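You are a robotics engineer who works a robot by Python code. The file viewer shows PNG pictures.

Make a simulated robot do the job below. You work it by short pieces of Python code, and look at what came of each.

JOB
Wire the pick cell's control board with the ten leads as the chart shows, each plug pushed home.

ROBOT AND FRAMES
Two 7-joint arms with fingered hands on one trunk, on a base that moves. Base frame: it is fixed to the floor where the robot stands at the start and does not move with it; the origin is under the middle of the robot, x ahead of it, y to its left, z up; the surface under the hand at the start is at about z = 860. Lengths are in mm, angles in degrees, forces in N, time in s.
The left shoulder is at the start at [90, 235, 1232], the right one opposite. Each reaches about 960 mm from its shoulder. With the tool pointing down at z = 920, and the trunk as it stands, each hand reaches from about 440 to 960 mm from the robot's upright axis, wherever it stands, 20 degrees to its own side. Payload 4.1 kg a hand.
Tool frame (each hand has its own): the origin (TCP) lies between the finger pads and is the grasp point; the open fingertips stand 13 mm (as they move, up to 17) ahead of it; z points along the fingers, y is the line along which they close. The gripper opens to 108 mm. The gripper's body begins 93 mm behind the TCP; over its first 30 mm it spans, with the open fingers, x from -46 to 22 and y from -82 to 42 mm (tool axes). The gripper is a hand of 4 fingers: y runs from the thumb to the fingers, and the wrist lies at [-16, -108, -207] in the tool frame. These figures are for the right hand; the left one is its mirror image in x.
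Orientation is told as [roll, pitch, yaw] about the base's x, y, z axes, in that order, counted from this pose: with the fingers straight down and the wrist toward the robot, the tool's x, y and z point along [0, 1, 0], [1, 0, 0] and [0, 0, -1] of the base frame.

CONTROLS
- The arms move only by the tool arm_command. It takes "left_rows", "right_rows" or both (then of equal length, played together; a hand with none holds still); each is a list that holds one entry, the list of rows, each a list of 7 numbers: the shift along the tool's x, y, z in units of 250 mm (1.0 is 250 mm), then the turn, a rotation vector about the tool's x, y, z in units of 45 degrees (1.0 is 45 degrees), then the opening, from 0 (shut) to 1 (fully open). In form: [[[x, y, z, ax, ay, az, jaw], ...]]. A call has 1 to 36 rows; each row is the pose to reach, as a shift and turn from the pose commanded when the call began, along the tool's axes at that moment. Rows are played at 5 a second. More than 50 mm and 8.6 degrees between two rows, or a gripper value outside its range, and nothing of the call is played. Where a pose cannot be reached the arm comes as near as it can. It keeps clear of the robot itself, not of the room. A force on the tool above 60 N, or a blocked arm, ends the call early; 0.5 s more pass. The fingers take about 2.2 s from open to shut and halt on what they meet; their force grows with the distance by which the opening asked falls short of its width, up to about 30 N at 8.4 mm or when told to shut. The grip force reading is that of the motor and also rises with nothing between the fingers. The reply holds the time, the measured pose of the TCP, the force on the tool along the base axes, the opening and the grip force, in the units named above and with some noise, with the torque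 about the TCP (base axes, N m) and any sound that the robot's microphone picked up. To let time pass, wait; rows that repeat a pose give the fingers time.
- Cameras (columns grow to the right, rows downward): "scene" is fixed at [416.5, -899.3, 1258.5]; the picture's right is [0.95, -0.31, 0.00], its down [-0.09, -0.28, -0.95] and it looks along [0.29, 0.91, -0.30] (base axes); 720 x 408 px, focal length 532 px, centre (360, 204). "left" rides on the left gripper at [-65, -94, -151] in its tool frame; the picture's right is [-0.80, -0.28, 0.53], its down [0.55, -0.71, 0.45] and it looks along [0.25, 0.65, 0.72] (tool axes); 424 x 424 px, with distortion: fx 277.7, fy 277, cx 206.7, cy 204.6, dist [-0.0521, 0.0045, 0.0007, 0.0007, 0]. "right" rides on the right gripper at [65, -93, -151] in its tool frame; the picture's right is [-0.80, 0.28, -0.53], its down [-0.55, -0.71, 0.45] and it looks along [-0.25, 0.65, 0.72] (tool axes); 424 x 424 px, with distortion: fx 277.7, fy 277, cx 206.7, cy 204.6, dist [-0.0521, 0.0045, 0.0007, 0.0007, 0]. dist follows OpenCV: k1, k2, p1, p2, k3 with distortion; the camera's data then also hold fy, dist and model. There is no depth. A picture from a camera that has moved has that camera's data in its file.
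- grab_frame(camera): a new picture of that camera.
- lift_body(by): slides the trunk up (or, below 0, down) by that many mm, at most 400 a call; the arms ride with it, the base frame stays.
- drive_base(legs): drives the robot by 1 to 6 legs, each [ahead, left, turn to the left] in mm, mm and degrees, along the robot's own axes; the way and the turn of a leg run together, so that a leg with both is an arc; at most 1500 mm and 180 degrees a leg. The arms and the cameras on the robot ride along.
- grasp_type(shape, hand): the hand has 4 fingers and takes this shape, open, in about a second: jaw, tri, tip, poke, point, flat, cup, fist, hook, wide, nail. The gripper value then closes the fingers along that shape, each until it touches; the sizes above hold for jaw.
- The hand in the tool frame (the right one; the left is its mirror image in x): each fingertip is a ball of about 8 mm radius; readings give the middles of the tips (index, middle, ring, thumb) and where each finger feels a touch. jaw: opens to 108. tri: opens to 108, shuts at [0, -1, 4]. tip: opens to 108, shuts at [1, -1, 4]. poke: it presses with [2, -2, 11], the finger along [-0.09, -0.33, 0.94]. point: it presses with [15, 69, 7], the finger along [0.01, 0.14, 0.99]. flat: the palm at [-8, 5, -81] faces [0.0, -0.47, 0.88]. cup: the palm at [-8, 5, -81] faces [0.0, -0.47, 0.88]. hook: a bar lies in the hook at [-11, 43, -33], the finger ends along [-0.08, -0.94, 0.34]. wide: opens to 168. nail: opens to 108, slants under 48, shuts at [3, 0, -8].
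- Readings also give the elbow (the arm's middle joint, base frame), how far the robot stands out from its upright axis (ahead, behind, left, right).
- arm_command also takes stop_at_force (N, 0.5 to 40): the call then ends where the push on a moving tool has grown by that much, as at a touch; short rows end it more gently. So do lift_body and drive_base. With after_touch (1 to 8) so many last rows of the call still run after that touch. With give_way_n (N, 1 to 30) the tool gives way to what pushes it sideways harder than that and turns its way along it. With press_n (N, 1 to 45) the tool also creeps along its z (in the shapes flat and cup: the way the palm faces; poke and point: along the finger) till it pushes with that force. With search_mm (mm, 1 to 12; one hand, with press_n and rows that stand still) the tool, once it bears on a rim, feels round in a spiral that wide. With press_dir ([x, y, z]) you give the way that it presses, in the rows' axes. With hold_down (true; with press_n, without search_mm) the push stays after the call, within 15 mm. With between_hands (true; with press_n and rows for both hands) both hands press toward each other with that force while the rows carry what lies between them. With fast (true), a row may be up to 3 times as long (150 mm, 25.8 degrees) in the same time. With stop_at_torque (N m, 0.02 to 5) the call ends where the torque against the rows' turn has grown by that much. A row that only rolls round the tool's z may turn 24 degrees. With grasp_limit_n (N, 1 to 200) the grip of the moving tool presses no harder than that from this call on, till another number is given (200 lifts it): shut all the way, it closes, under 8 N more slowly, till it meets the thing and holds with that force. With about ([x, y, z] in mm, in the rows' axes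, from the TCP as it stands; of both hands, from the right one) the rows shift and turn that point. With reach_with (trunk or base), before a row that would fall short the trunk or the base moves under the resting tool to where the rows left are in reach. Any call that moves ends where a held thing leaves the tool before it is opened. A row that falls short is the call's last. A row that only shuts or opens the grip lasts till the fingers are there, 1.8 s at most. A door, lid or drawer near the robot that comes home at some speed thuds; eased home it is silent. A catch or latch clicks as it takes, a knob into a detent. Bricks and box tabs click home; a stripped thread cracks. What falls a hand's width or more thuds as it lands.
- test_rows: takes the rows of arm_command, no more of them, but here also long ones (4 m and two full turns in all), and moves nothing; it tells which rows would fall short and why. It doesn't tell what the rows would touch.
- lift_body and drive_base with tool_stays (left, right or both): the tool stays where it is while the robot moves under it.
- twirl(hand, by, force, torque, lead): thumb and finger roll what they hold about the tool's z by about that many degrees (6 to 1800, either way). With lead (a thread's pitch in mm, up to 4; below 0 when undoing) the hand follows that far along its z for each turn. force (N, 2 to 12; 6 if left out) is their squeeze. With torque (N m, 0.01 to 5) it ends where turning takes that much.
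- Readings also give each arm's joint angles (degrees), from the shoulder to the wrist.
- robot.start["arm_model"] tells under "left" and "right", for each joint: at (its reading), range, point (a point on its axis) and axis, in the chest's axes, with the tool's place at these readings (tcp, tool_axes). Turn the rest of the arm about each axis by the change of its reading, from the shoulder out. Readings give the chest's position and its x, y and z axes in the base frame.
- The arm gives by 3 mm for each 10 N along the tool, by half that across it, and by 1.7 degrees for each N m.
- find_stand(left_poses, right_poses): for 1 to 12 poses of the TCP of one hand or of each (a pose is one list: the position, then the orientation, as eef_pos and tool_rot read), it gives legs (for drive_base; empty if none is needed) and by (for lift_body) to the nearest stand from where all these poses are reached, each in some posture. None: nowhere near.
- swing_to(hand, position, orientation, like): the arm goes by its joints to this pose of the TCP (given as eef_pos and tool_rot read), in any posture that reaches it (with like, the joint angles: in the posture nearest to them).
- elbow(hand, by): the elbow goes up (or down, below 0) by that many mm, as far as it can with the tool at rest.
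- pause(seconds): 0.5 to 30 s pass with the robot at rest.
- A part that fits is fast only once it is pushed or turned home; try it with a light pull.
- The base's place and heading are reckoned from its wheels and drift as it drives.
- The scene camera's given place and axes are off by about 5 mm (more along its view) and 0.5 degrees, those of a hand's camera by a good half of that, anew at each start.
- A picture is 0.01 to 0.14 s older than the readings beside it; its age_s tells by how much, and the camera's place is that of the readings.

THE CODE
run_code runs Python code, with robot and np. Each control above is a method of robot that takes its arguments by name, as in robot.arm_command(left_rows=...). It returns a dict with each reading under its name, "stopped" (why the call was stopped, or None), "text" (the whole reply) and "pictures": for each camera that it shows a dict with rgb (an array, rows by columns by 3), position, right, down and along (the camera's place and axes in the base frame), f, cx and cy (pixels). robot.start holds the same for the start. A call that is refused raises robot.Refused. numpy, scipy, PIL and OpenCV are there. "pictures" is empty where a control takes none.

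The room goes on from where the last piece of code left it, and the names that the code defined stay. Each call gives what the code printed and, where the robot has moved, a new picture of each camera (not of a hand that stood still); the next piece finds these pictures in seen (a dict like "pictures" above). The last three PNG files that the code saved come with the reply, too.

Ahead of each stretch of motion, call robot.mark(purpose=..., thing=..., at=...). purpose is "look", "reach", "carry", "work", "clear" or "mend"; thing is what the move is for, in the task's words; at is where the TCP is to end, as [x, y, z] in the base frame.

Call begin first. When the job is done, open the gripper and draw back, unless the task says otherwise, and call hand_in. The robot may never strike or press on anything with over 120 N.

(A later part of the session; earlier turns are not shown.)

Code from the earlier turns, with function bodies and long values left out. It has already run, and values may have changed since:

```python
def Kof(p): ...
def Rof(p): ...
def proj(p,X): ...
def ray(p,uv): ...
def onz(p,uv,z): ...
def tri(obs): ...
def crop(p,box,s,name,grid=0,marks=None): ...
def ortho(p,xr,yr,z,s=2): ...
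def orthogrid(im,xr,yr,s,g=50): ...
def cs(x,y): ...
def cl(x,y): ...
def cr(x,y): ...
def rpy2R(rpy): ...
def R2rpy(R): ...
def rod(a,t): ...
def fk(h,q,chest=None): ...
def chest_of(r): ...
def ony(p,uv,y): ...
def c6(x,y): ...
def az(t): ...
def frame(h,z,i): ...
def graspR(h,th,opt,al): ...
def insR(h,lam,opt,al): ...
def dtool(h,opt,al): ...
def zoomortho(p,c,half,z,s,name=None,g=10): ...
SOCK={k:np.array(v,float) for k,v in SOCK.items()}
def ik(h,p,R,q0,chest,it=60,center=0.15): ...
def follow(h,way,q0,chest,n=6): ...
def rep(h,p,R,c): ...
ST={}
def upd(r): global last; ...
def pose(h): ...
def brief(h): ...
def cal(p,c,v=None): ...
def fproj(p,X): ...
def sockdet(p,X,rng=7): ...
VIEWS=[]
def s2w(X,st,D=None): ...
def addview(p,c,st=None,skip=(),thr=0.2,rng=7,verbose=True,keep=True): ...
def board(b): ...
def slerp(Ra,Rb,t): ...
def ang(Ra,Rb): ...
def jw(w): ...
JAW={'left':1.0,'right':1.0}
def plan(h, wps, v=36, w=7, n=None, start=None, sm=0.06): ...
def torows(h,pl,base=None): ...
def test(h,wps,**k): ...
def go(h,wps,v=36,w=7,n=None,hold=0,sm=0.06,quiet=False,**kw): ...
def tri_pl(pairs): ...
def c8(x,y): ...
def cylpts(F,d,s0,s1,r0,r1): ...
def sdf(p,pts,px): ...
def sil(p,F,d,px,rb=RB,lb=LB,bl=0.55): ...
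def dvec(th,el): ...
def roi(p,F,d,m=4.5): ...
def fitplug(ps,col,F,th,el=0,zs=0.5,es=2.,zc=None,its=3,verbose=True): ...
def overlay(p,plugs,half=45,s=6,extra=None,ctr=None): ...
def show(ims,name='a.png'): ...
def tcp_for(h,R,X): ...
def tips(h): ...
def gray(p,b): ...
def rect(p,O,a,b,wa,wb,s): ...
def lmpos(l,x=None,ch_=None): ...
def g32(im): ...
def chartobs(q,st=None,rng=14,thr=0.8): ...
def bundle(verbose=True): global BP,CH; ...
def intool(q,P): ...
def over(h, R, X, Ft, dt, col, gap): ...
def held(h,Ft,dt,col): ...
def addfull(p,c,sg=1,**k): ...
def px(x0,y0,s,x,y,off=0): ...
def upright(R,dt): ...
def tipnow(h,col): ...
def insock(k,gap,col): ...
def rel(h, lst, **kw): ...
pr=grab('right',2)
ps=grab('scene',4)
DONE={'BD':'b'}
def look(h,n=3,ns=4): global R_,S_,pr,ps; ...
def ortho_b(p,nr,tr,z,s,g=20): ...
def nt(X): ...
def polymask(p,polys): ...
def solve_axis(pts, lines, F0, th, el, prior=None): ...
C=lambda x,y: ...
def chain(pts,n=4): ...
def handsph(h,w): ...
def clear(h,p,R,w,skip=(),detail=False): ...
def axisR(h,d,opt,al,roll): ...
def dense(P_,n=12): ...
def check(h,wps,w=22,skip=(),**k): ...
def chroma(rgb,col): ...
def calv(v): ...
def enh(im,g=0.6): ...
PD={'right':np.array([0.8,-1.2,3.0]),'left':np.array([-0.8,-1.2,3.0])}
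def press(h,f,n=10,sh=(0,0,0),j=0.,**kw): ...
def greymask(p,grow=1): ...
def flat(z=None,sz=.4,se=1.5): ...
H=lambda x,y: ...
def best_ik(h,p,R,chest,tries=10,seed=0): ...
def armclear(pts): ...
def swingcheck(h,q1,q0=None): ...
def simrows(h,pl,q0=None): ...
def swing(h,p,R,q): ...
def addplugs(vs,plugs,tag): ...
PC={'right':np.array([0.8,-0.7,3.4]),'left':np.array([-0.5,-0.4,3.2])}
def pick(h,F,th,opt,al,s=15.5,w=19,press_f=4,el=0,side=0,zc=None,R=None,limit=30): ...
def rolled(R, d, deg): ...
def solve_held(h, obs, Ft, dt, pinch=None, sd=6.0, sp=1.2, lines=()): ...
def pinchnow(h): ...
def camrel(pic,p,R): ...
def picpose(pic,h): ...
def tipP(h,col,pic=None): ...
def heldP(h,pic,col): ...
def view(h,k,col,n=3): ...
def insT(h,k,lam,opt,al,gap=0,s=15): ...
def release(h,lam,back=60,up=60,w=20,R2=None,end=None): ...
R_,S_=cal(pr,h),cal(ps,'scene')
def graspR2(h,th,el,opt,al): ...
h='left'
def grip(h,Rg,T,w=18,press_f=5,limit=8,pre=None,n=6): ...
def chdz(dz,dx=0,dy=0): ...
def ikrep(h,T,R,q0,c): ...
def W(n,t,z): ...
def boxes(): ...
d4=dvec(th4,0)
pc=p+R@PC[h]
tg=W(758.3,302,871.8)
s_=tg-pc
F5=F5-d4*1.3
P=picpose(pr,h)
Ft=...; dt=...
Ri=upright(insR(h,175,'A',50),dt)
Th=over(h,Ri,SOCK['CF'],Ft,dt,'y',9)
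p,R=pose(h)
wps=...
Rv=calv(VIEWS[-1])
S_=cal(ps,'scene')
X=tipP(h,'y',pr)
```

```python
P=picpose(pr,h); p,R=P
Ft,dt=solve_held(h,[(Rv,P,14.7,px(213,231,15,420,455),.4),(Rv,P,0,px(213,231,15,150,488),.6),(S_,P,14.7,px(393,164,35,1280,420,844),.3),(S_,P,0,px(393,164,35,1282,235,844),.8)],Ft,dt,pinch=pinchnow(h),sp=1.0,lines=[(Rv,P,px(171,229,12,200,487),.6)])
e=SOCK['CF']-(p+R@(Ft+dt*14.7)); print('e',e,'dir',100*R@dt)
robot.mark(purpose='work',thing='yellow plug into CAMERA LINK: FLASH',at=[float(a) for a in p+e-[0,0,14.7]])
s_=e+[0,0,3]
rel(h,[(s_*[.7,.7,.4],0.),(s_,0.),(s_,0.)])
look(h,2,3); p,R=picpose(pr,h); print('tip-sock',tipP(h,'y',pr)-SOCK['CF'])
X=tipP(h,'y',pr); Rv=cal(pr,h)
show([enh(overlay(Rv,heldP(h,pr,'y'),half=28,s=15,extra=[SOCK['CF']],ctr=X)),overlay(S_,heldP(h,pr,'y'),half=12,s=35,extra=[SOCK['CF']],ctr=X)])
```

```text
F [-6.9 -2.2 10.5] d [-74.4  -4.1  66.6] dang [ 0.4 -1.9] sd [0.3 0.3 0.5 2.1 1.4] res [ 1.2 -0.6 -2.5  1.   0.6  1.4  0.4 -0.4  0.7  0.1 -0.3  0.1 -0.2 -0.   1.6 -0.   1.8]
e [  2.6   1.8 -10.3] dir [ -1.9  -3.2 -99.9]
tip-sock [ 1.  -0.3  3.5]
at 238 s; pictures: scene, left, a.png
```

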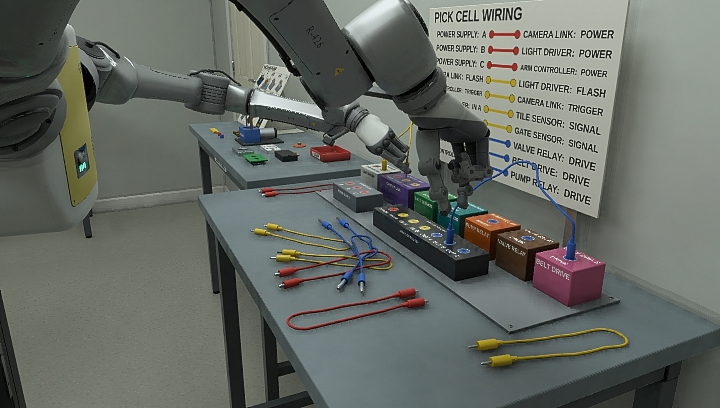

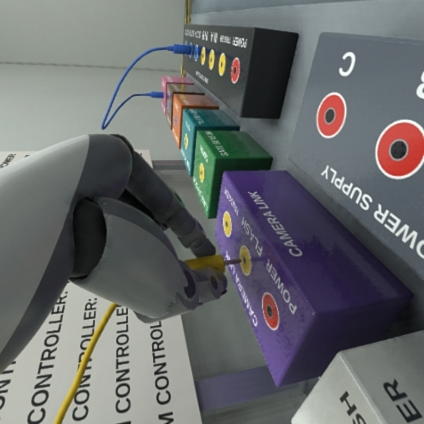

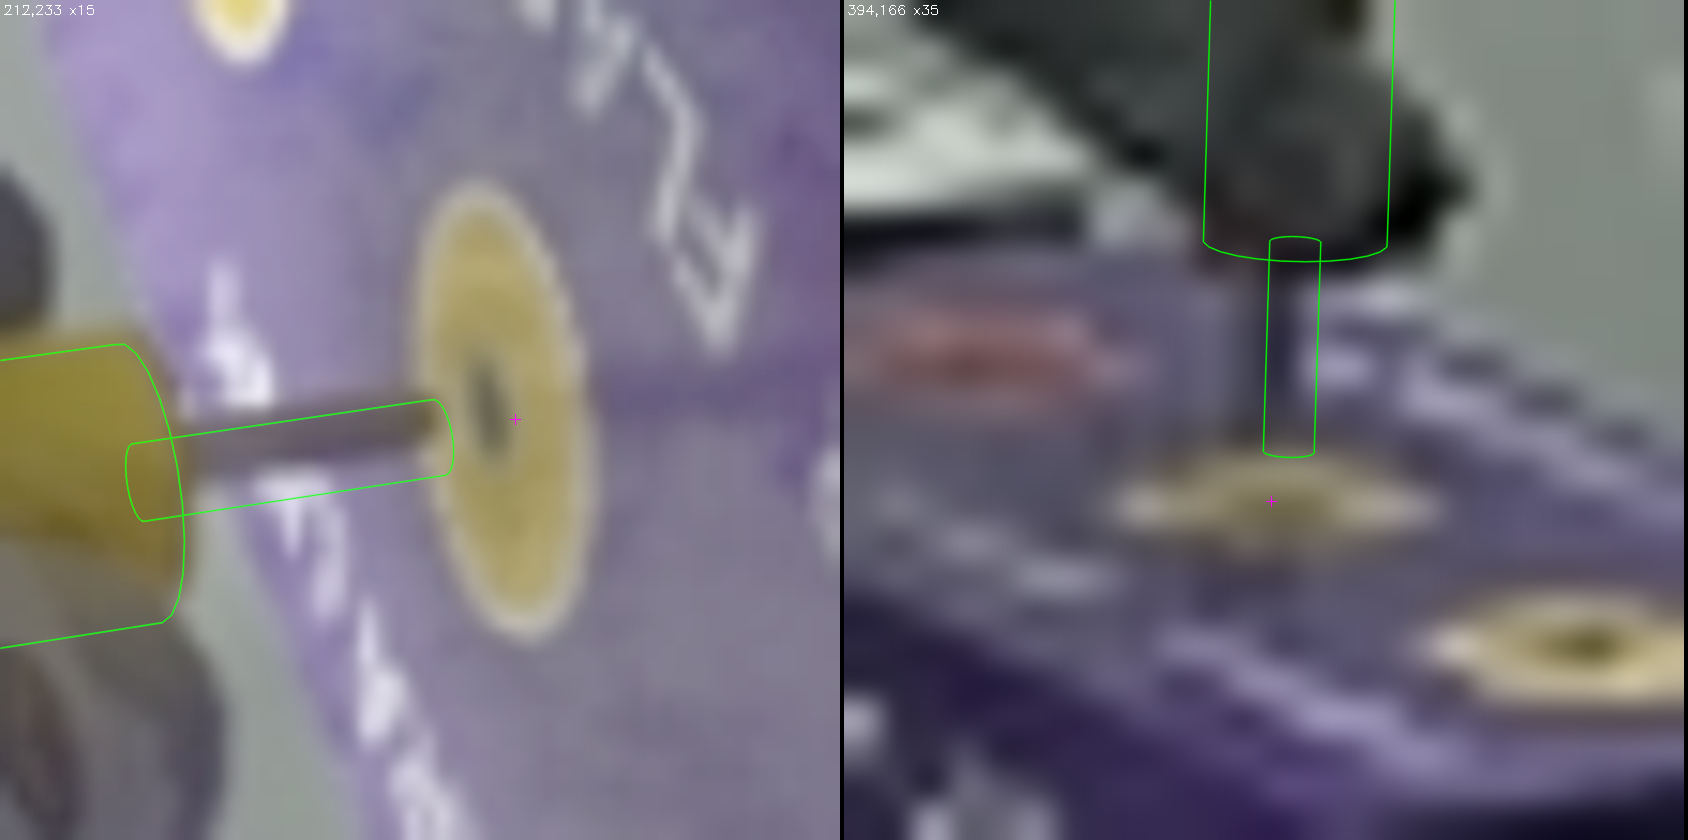

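```python
r=press(h,4,n=2,search_mm=3)
print('tip-sock',tipP(h,'y')-SOCK['CF'])
if 'sank' in str(r['stopped']) or (tipP(h,'y')-SOCK['CF'])[2]<-3:
    r=press(h,11,n=5,grasp_limit_n=26)
view(h,'CF','y')
```

```text
t 245.9 left pos [897.0, 248.5, 943.6] rot [48.0, -4.1, -95.0] F [0.0, -0.3, 1.2] T [0.01, 0.01, 0.03] open 8.4 grip 12.1 q [53.6, 61.1, -61.5, 75.5, -46.7, 31.3, 58.7] tips [-0.7, 11.7, 4.2] [0.1, -11.3, 3.1] stopped stopped in row 2 (left hand): it sank and bears again, or is held from two sides; the commanded pose is now the measured one
   >> left_touch: [[-1.0, 7.3, 4.7], -, -, [0.3, -5.9, 2.9]]
   >> left joints allow a turn about the tool's z of: [230.0, -340.0]
   >> the left tool went since the first touch: [0.6, 0.2, -4.9]
   >> stopped in row 2 (left hand): it sank and bears again, or is held from two sides; the commanded pose is now the measured one
moved [  1.6   1.5 -12.8]
tip-sock [ 1.6  0.4 -8.5]
t 247.4 left pos [895.5, 248.9, 941.6] rot [48.3, -4.0, -94.9] F [0.8, 0.5, 8.9] T [0.0, -0.02, 0.0] open 6.6 grip 26.3 q [53.2, 60.7, -61.3, 75.2, -46.5, 31.1, 58.1] tips [-1.1, 11.4, 3.9] [-1.0, -11.7, 3.3] stopped None
   >> left_touch: [[-1.2, 8.3, 3.9], -, -, [-1.0, -5.7, 3.0]]
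   >> left joints allow a turn about the tool's z of: [230.0, -340.0]
moved [-1.5  0.4 -2. ]
tip-sock [  2.   -1.2 -10.9]
at 247 s; pictures: scene, left, a.png
```

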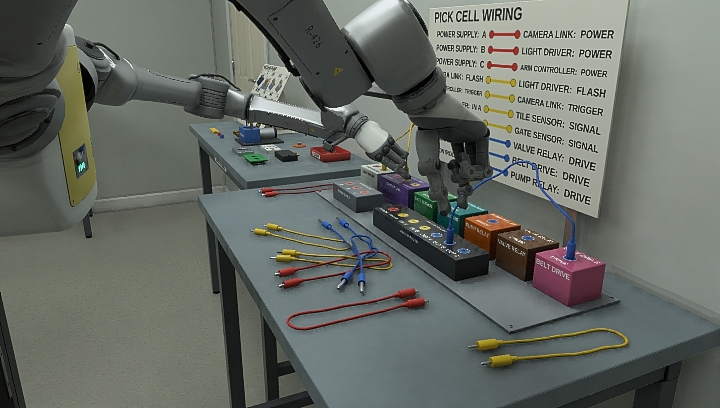

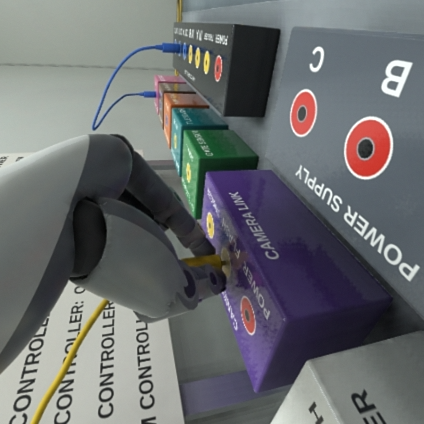

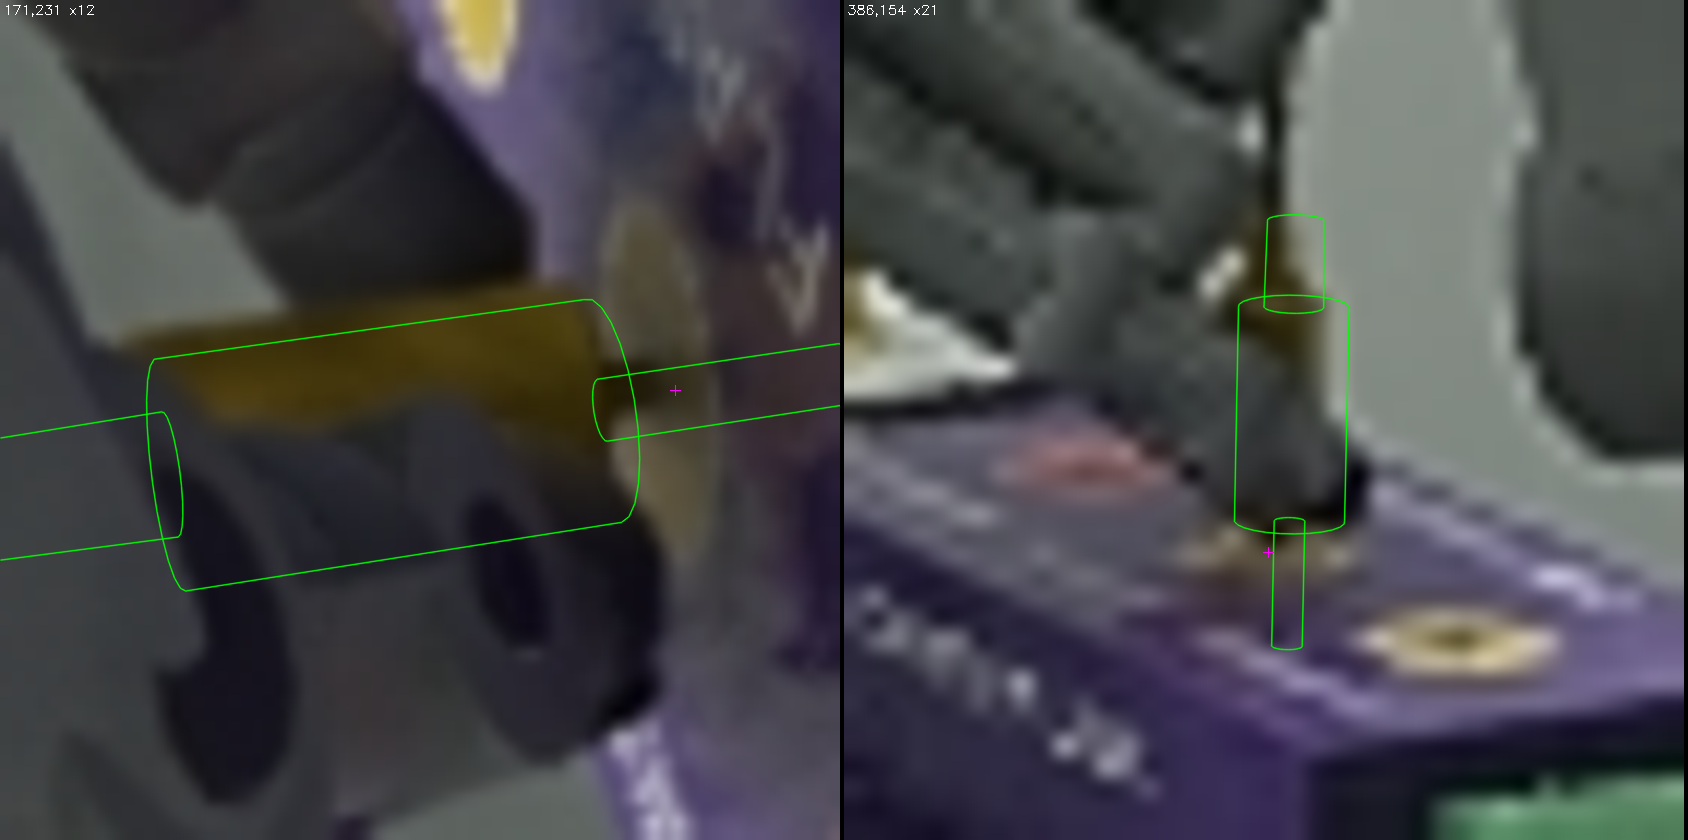

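```python
r=press(h,15,n=6,grasp_limit_n=30)
view(h,'CF','y')
```

```text
t 249.1 left pos [896.0, 246.6, 938.9] rot [48.3, -4.0, -94.9] F [0.1, 0.8, 15.9] T [0.11, -0.01, 0.04] open 6.6 grip 30.5 q [52.9, 60.4, -61.2, 75.0, -46.6, 30.9, 57.6] tips [-1.1, 11.4, 3.9] [-1.0, -11.7, 3.3] stopped None
   >> left_touch: [[-1.4, 6.8, 4.3], -, -, [-0.3, -7.2, 4.3]]
   >> left joints allow a turn about the tool's z of: [230.0, -340.0]
moved [ 0.5 -2.3 -2.7]
tip-sock [  2.1  -1.5 -13.4]
at 249 s; pictures: scene, a.png
```

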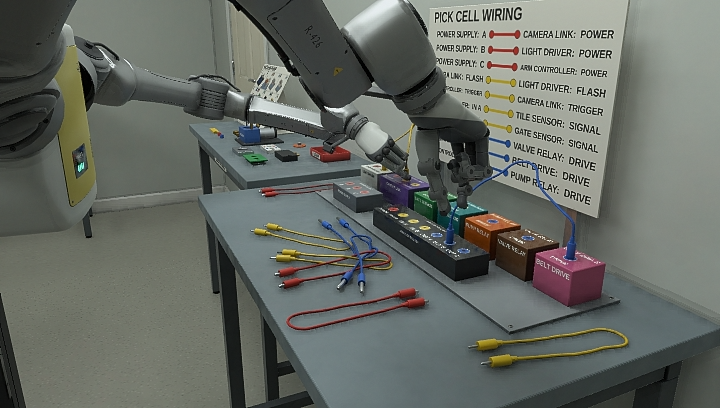

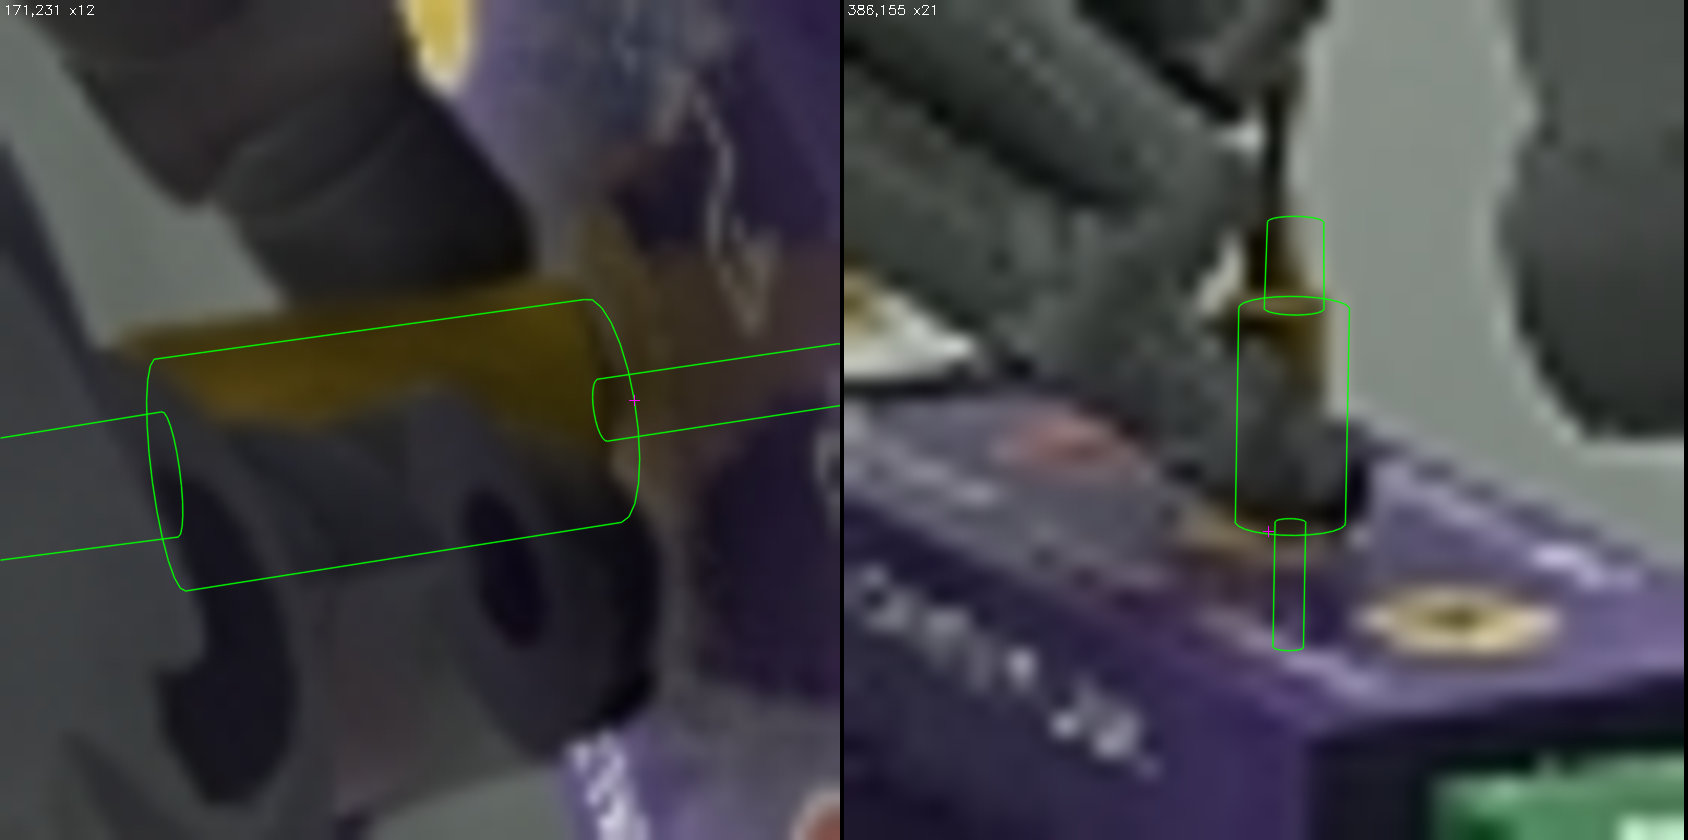

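```python
r=press(h,20,n=5)
view(h,'CF','y')
```

```text
t 250.6 left pos [896.0, 246.7, 938.7] rot [48.7, -3.8, -94.9] F [-0.9, 0.9, 19.9] T [0.19, -0.13, -0.01] open 6.8 grip 30.3 q [52.8, 60.3, -61.1, 74.9, -46.6, 30.7, 57.3] tips [-1.1, 11.4, 3.9] [-1.0, -11.7, 3.3] stopped None
   >> left_touch: [[-0.4, 7.5, 4.5], -, -, [-2.2, -8.3, 6.3]]
   >> left joints allow a turn about the tool's z of: [230.0, -340.0]
moved [ 0.   0.1 -0.2]
tip-sock [  2.6  -1.1 -14.2]
at 251 s; pictures: scene, a.png
```

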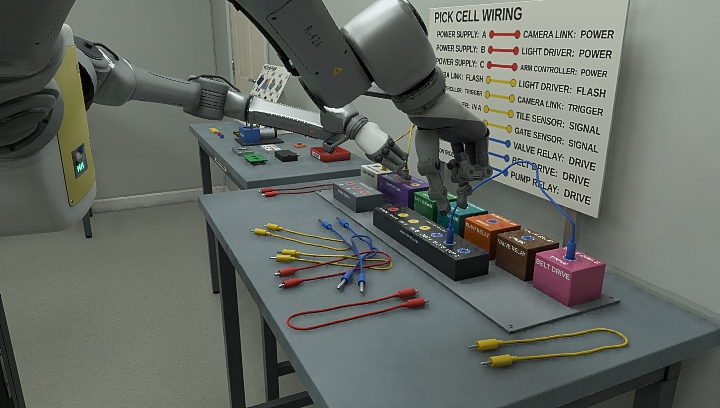

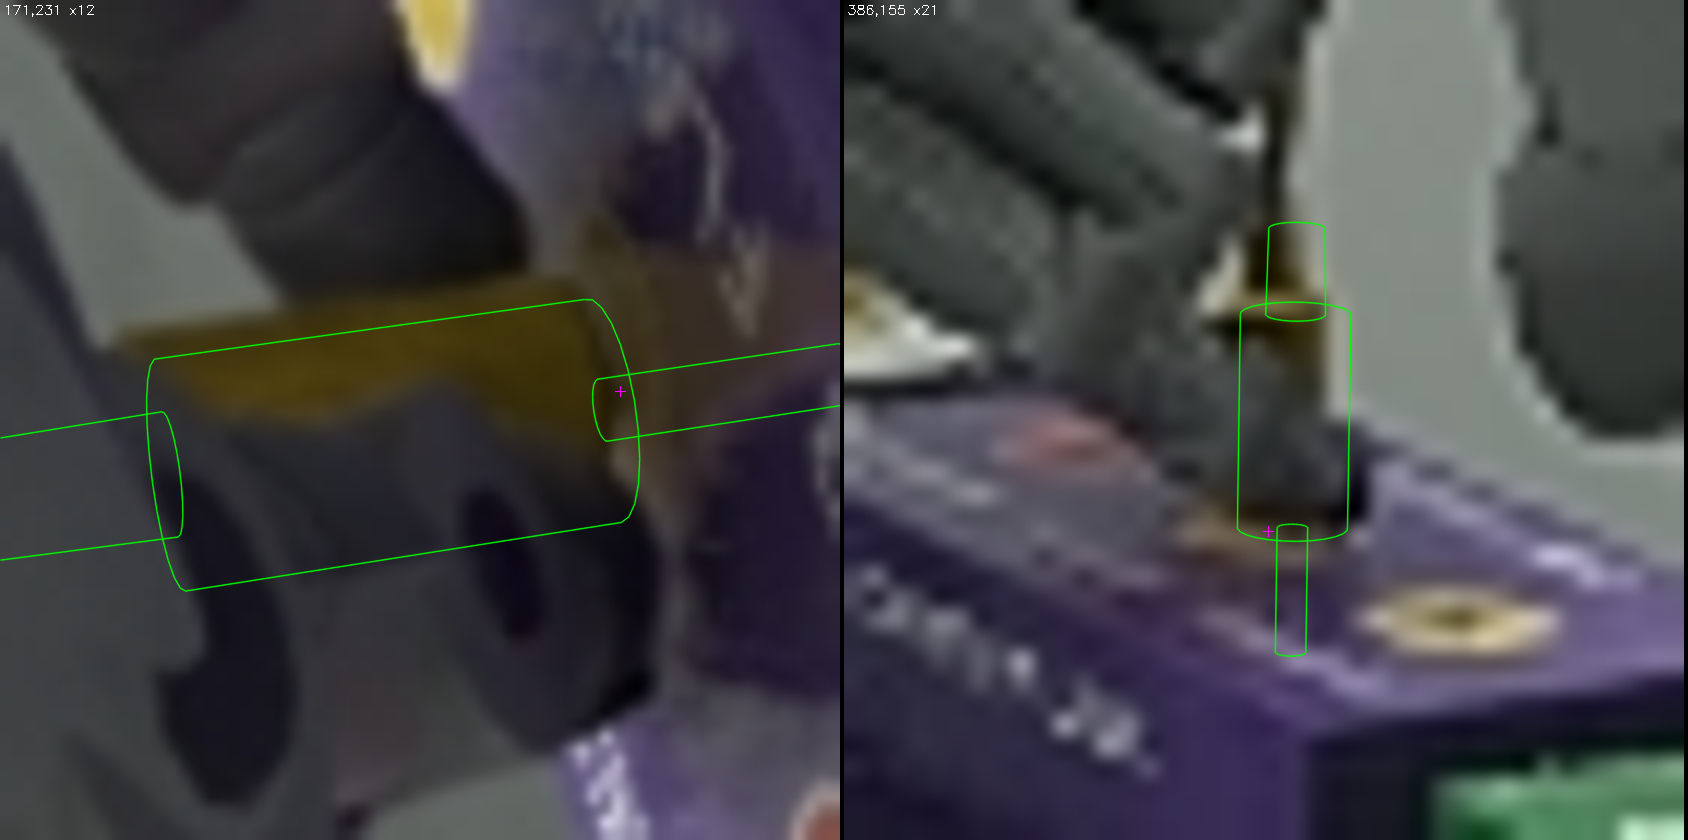

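```python
r=rel(h,[([-1,0,4],jw(8)),([-1.5,0,6],jw(15)),([-1.5,0,15],jw(15))]); print(nt(pose(h)[0]+pose(h)[1]@PD[h])-nt(SOCK['CF']))
r=press(h,16,n=6,grasp_limit_n=30); JAW[h]=0
look(h,3,4)
show([overlay(R_,insock('CF',0,'y'),half=35,s=12,extra=[SOCK['CF']]),overlay(S_,insock('CF',0,'y'),half=20,s=21,extra=[SOCK['CF']])])
```

```text
[-2.1  4.1 13.5]
t 254.4 left pos [895.0, 248.6, 937.7] rot [48.5, -4.0, -95.0] F [0.6, 1.9, 15.5] T [-0.03, -0.04, -0.02] open 5.9 grip 30.3 q [52.7, 60.6, -61.0, 75.3, -46.4, 30.8, 57.5] tips [-0.3, 12.4, 3.9] [-1.4, -10.2, 2.0] stopped None
   >> left_touch: [[-1.2, 7.8, 4.3], -, -, [-0.2, -4.3, 3.7]]
   >> left joints allow a turn about the tool's z of: [230.0, -340.0]
moved [ 1.8 -0.5 -5.1]
at 254 s; pictures: scene, a.png
```

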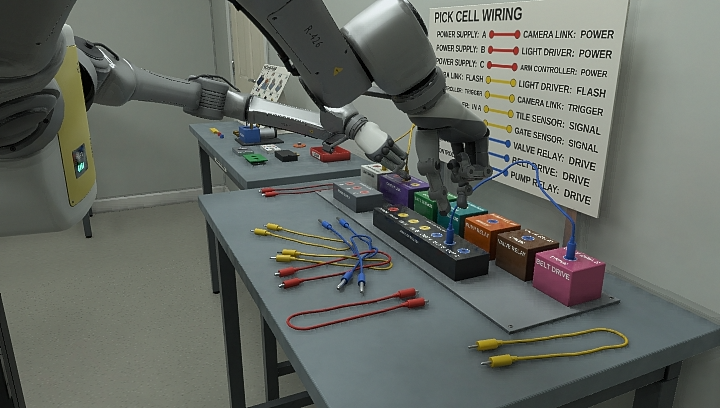

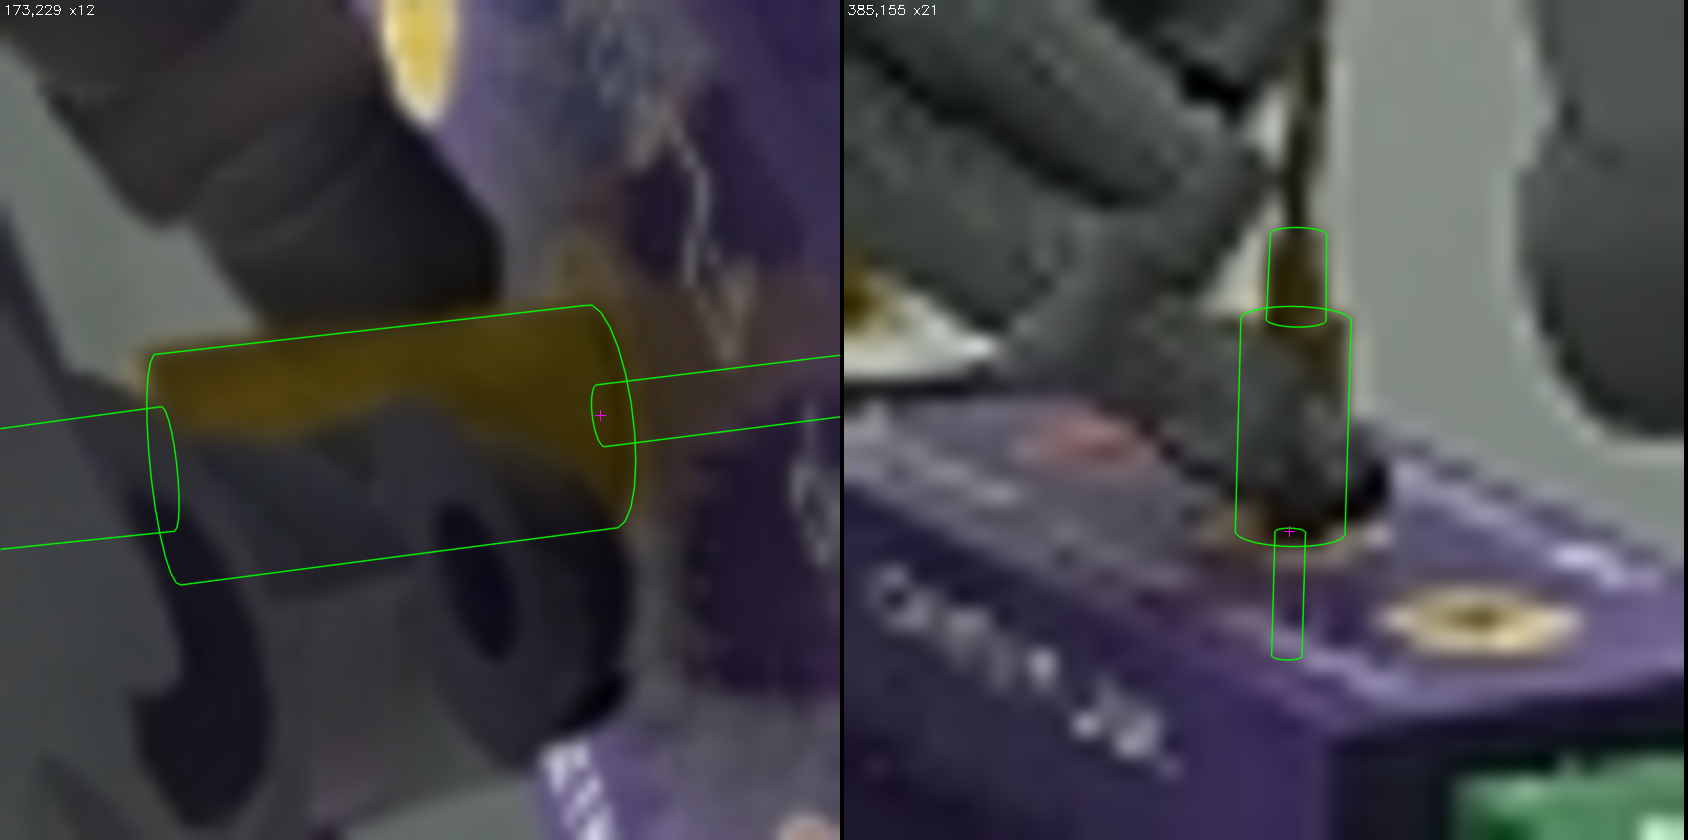

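```python
print(last['text'][-400:])
r=rel(h,[([-1,0,5],jw(8)),([-2,0,10],jw(15)),([-2,0,20],jw(15)),([-2,0,28],jw(15))]); print([l for l in r['text'].split('\n') if 'heard' in l])
look(h,2,3); p,R=picpose(pr,h); e=SOCK['CF']+[0,0,32.5]-(p+R@PD[h]); print(e)
show([overlay(R_,insock('CF',0,'y'),half=35,s=12,extra=[SOCK['CF']]),overlay(S_,insock('CF',0,'y'),half=20,s=21,extra=[SOCK['CF']])])
```

```text
ngles: [114.7, 84.1, -123.6, 128.4, 59.3, -39.4, 54.5]
right_elbow: [382.8, -540.0, 1376.6]
left joints allow a turn about the tool's z of: [230.0, -340.0]
trunk travel left (down, up): [-695.0, 245.0]
robot x, y, heading: [124.1, 2.0, 0.3]
stands out: [787.0, 289.0, 588.0, 624.0]
chest position: [127.6, -1.3, 1187.3]
chest axes: [[1.0, 0.002, -0.002], [-0.002, 1.0, 0.0003], [0.002, -0.0002, 1.0]]
[]
[ 3.7 -0.4  1.5]
at 256 s; pictures: scene, left, a.png
```

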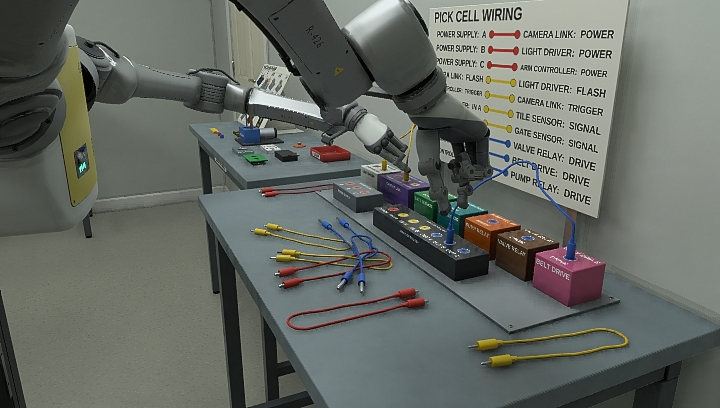

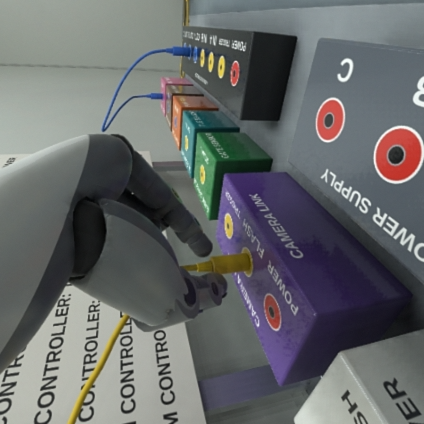

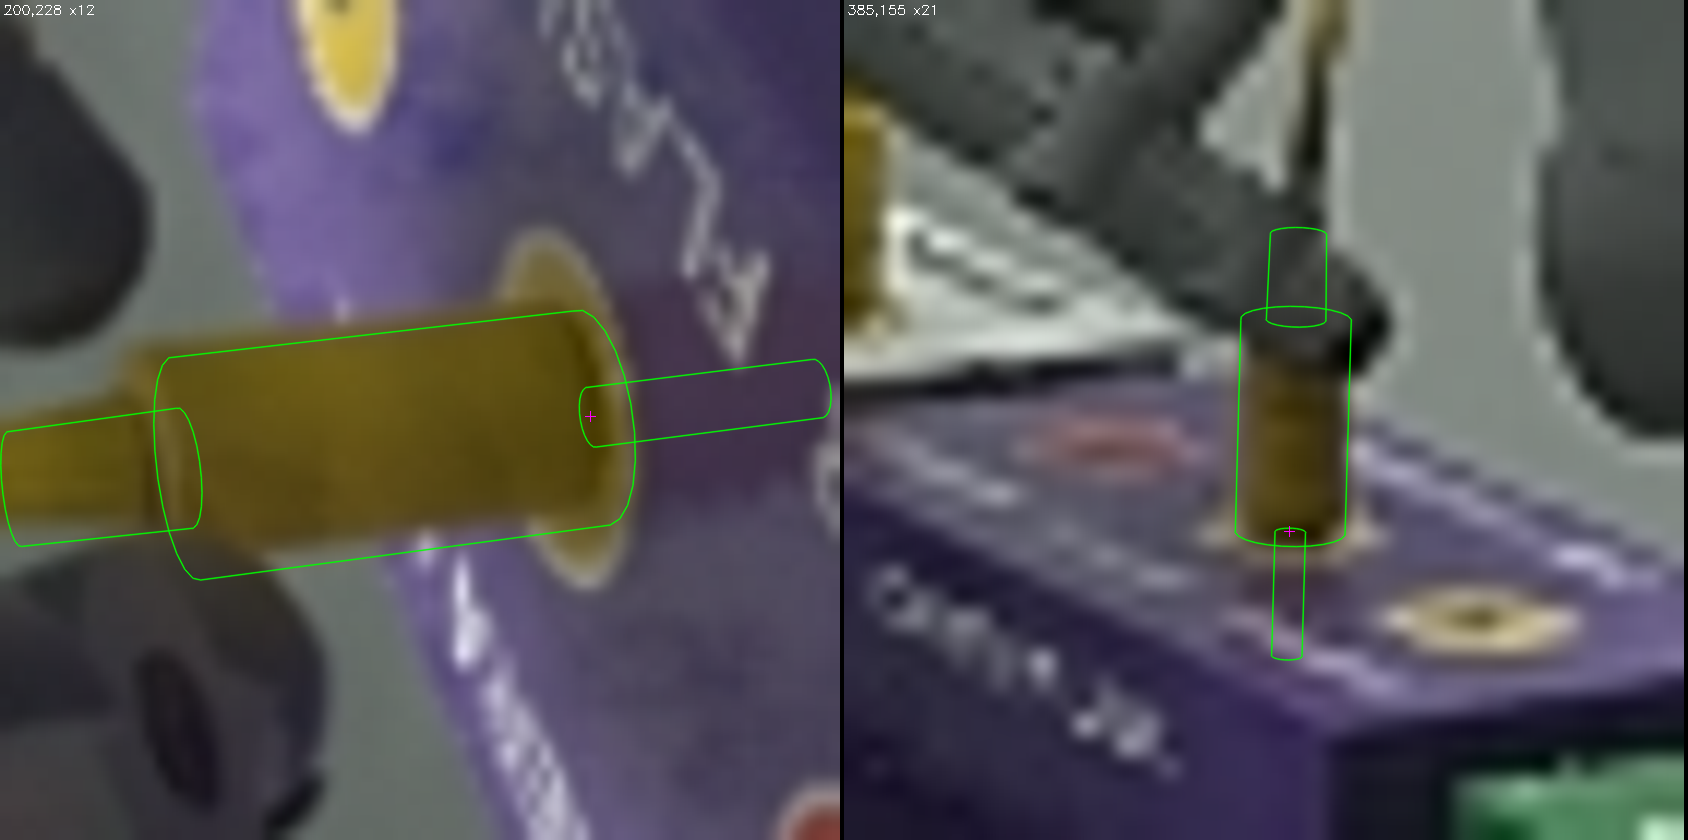

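```python
print(pose(h)[0],p)
rel(h,[([2.2,0,1],jw(13))])
r=press(h,17,n=7,grasp_limit_n=18); JAW[h]=0
look(h,3,4)
show([overlay(R_,insock('CF',0,'y'),half=35,s=12,extra=[SOCK['CF']]),overlay(S_,insock('CF',0,'y'),half=20,s=21,extra=[SOCK['CF']])])
```

```text
[892.6 249.3 958.6] [892.1 245.8 960.3]
t 259.3 left pos [894.0, 246.9, 945.4] rot [48.2, -4.1, -94.9] F [-4.2, -0.9, 10.4] T [-0.06, 0.0, -0.04] open 4.6 grip 14.0 q [53.4, 61.4, -61.4, 76.0, -46.6, 31.1, 58.6] tips [-0.9, 10.8, 4.5] [-0.9, -11.5, 2.6] stopped None
   >> left_touch: [[0.2, 6.0, 6.0], -, -, [-0.4, -5.5, 4.6]]
   >> left joints allow a turn about the tool's z of: [230.0, -340.0]
moved [ -1.8  -1.1 -13.2]
at 259 s; pictures: scene, left, a.png
```

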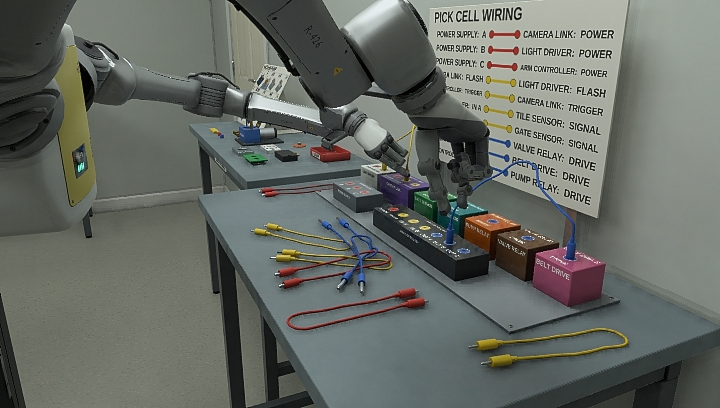

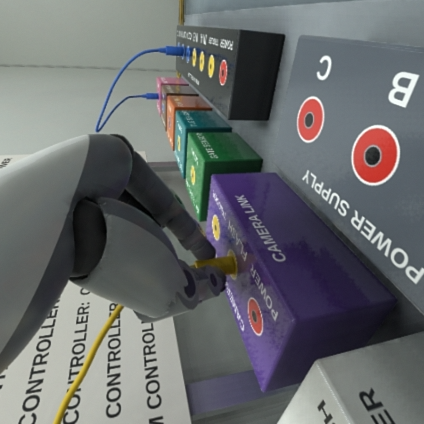

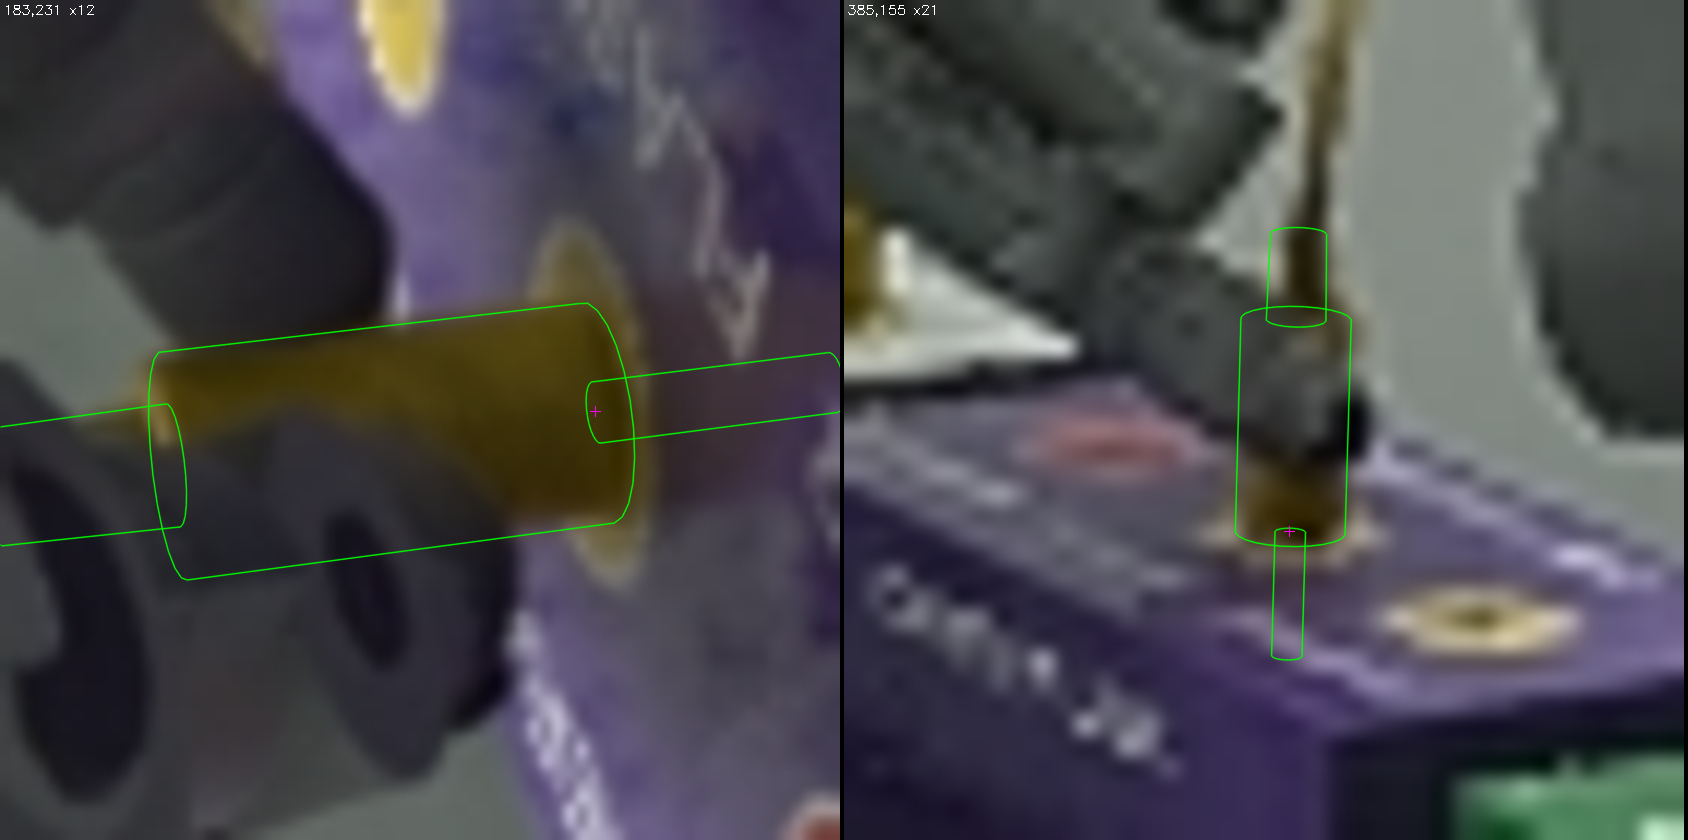

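```python
r=rel(h,[([0,0,3],jw(9)),([0,0,6],jw(15)),([0,0,7],jw(15))]); print([l for l in r['text'].split('\n') if 'heard' in l],pose(h)[0])
look(h,2,2); p,R=picpose(pr,h); print(p, SOCK['CF']+[0,0,19]-(p+R@PD[h]))
addfull(pr,h,skip=list(DONE)+['CF']); bundle(False); Rv=calv(VIEWS[-1])
show([enh(overlay(Rv,insock('CF',0,'y'),half=30,s=14,extra=[SOCK['CF']])),overlay(S_,insock('CF',0,'y'),half=20,s=21,extra=[SOCK['CF']])])
```

```text
[] [894.1 248.  948. ]
[895.7 246.  948.4] [ 0.1 -0.7 -0.1]
left PB(1.5,-1.0|0.05) PC(1.5,-1.4|0.02) AP(1.6,-3.5|0.14) AT(1.7,-4.4|0.13) AIA(1.9,-5.8|0.12) AIB(2.0,-6.4|0.17) CT(2.5,-2.4|0.12)
chart pts 0
at 260 s; pictures: scene, left, a.png
```

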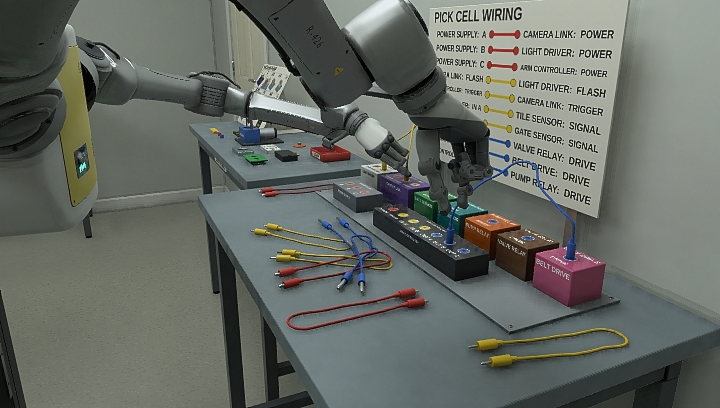

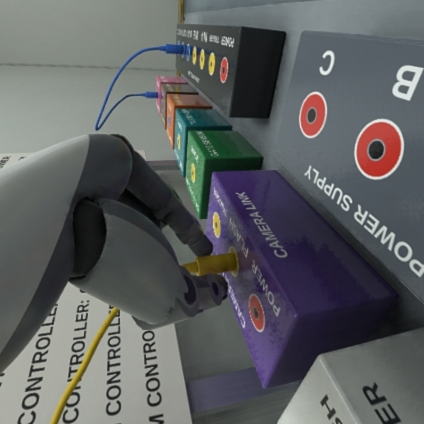

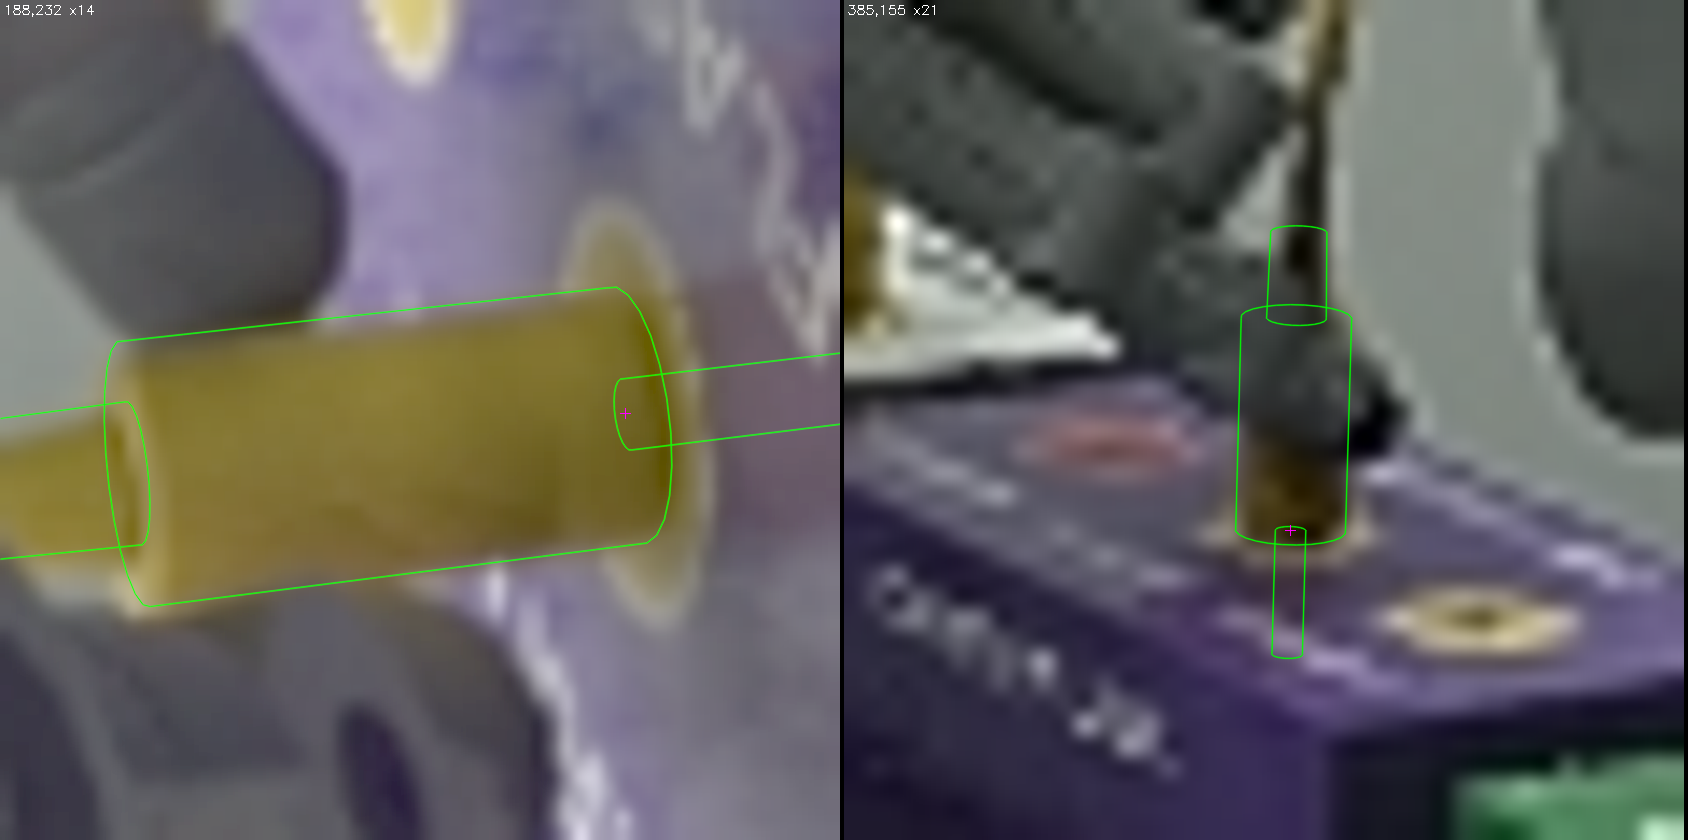

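```python
VIEWS.pop(); bundle(False)
r=press(h,19,n=7,grasp_limit_n=30); JAW[h]=0
look(h,3,4)
show([enh(overlay(R_,insock('CF',0,'y'),half=30,s=14,extra=[SOCK['CF']])),overlay(S_,insock('CF',0,'y'),half=20,s=21,extra=[SOCK['CF']])])
```

```text
t 263.3 left pos [888.6, 246.7, 939.6] rot [48.4, -4.2, -95.1] F [-12.6, 0.5, 16.1] T [-0.06, -0.11, -0.03] open 5.5 grip 29.9 q [52.5, 60.8, -61.1, 75.9, -46.4, 30.7, 57.7] tips [-1.2, 6.6, 2.9] [-2.9, -4.3, 1.4] stopped None
   >> left_touch: [[2.4, 5.2, 7.7], -, -, [2.4, -4.8, 7.5]]
   >> left joints allow a turn about the tool's z of: [230.0, -340.0]
moved [-5.5 -1.3 -8.4]
at 264 s; pictures: scene, left, a.png
```

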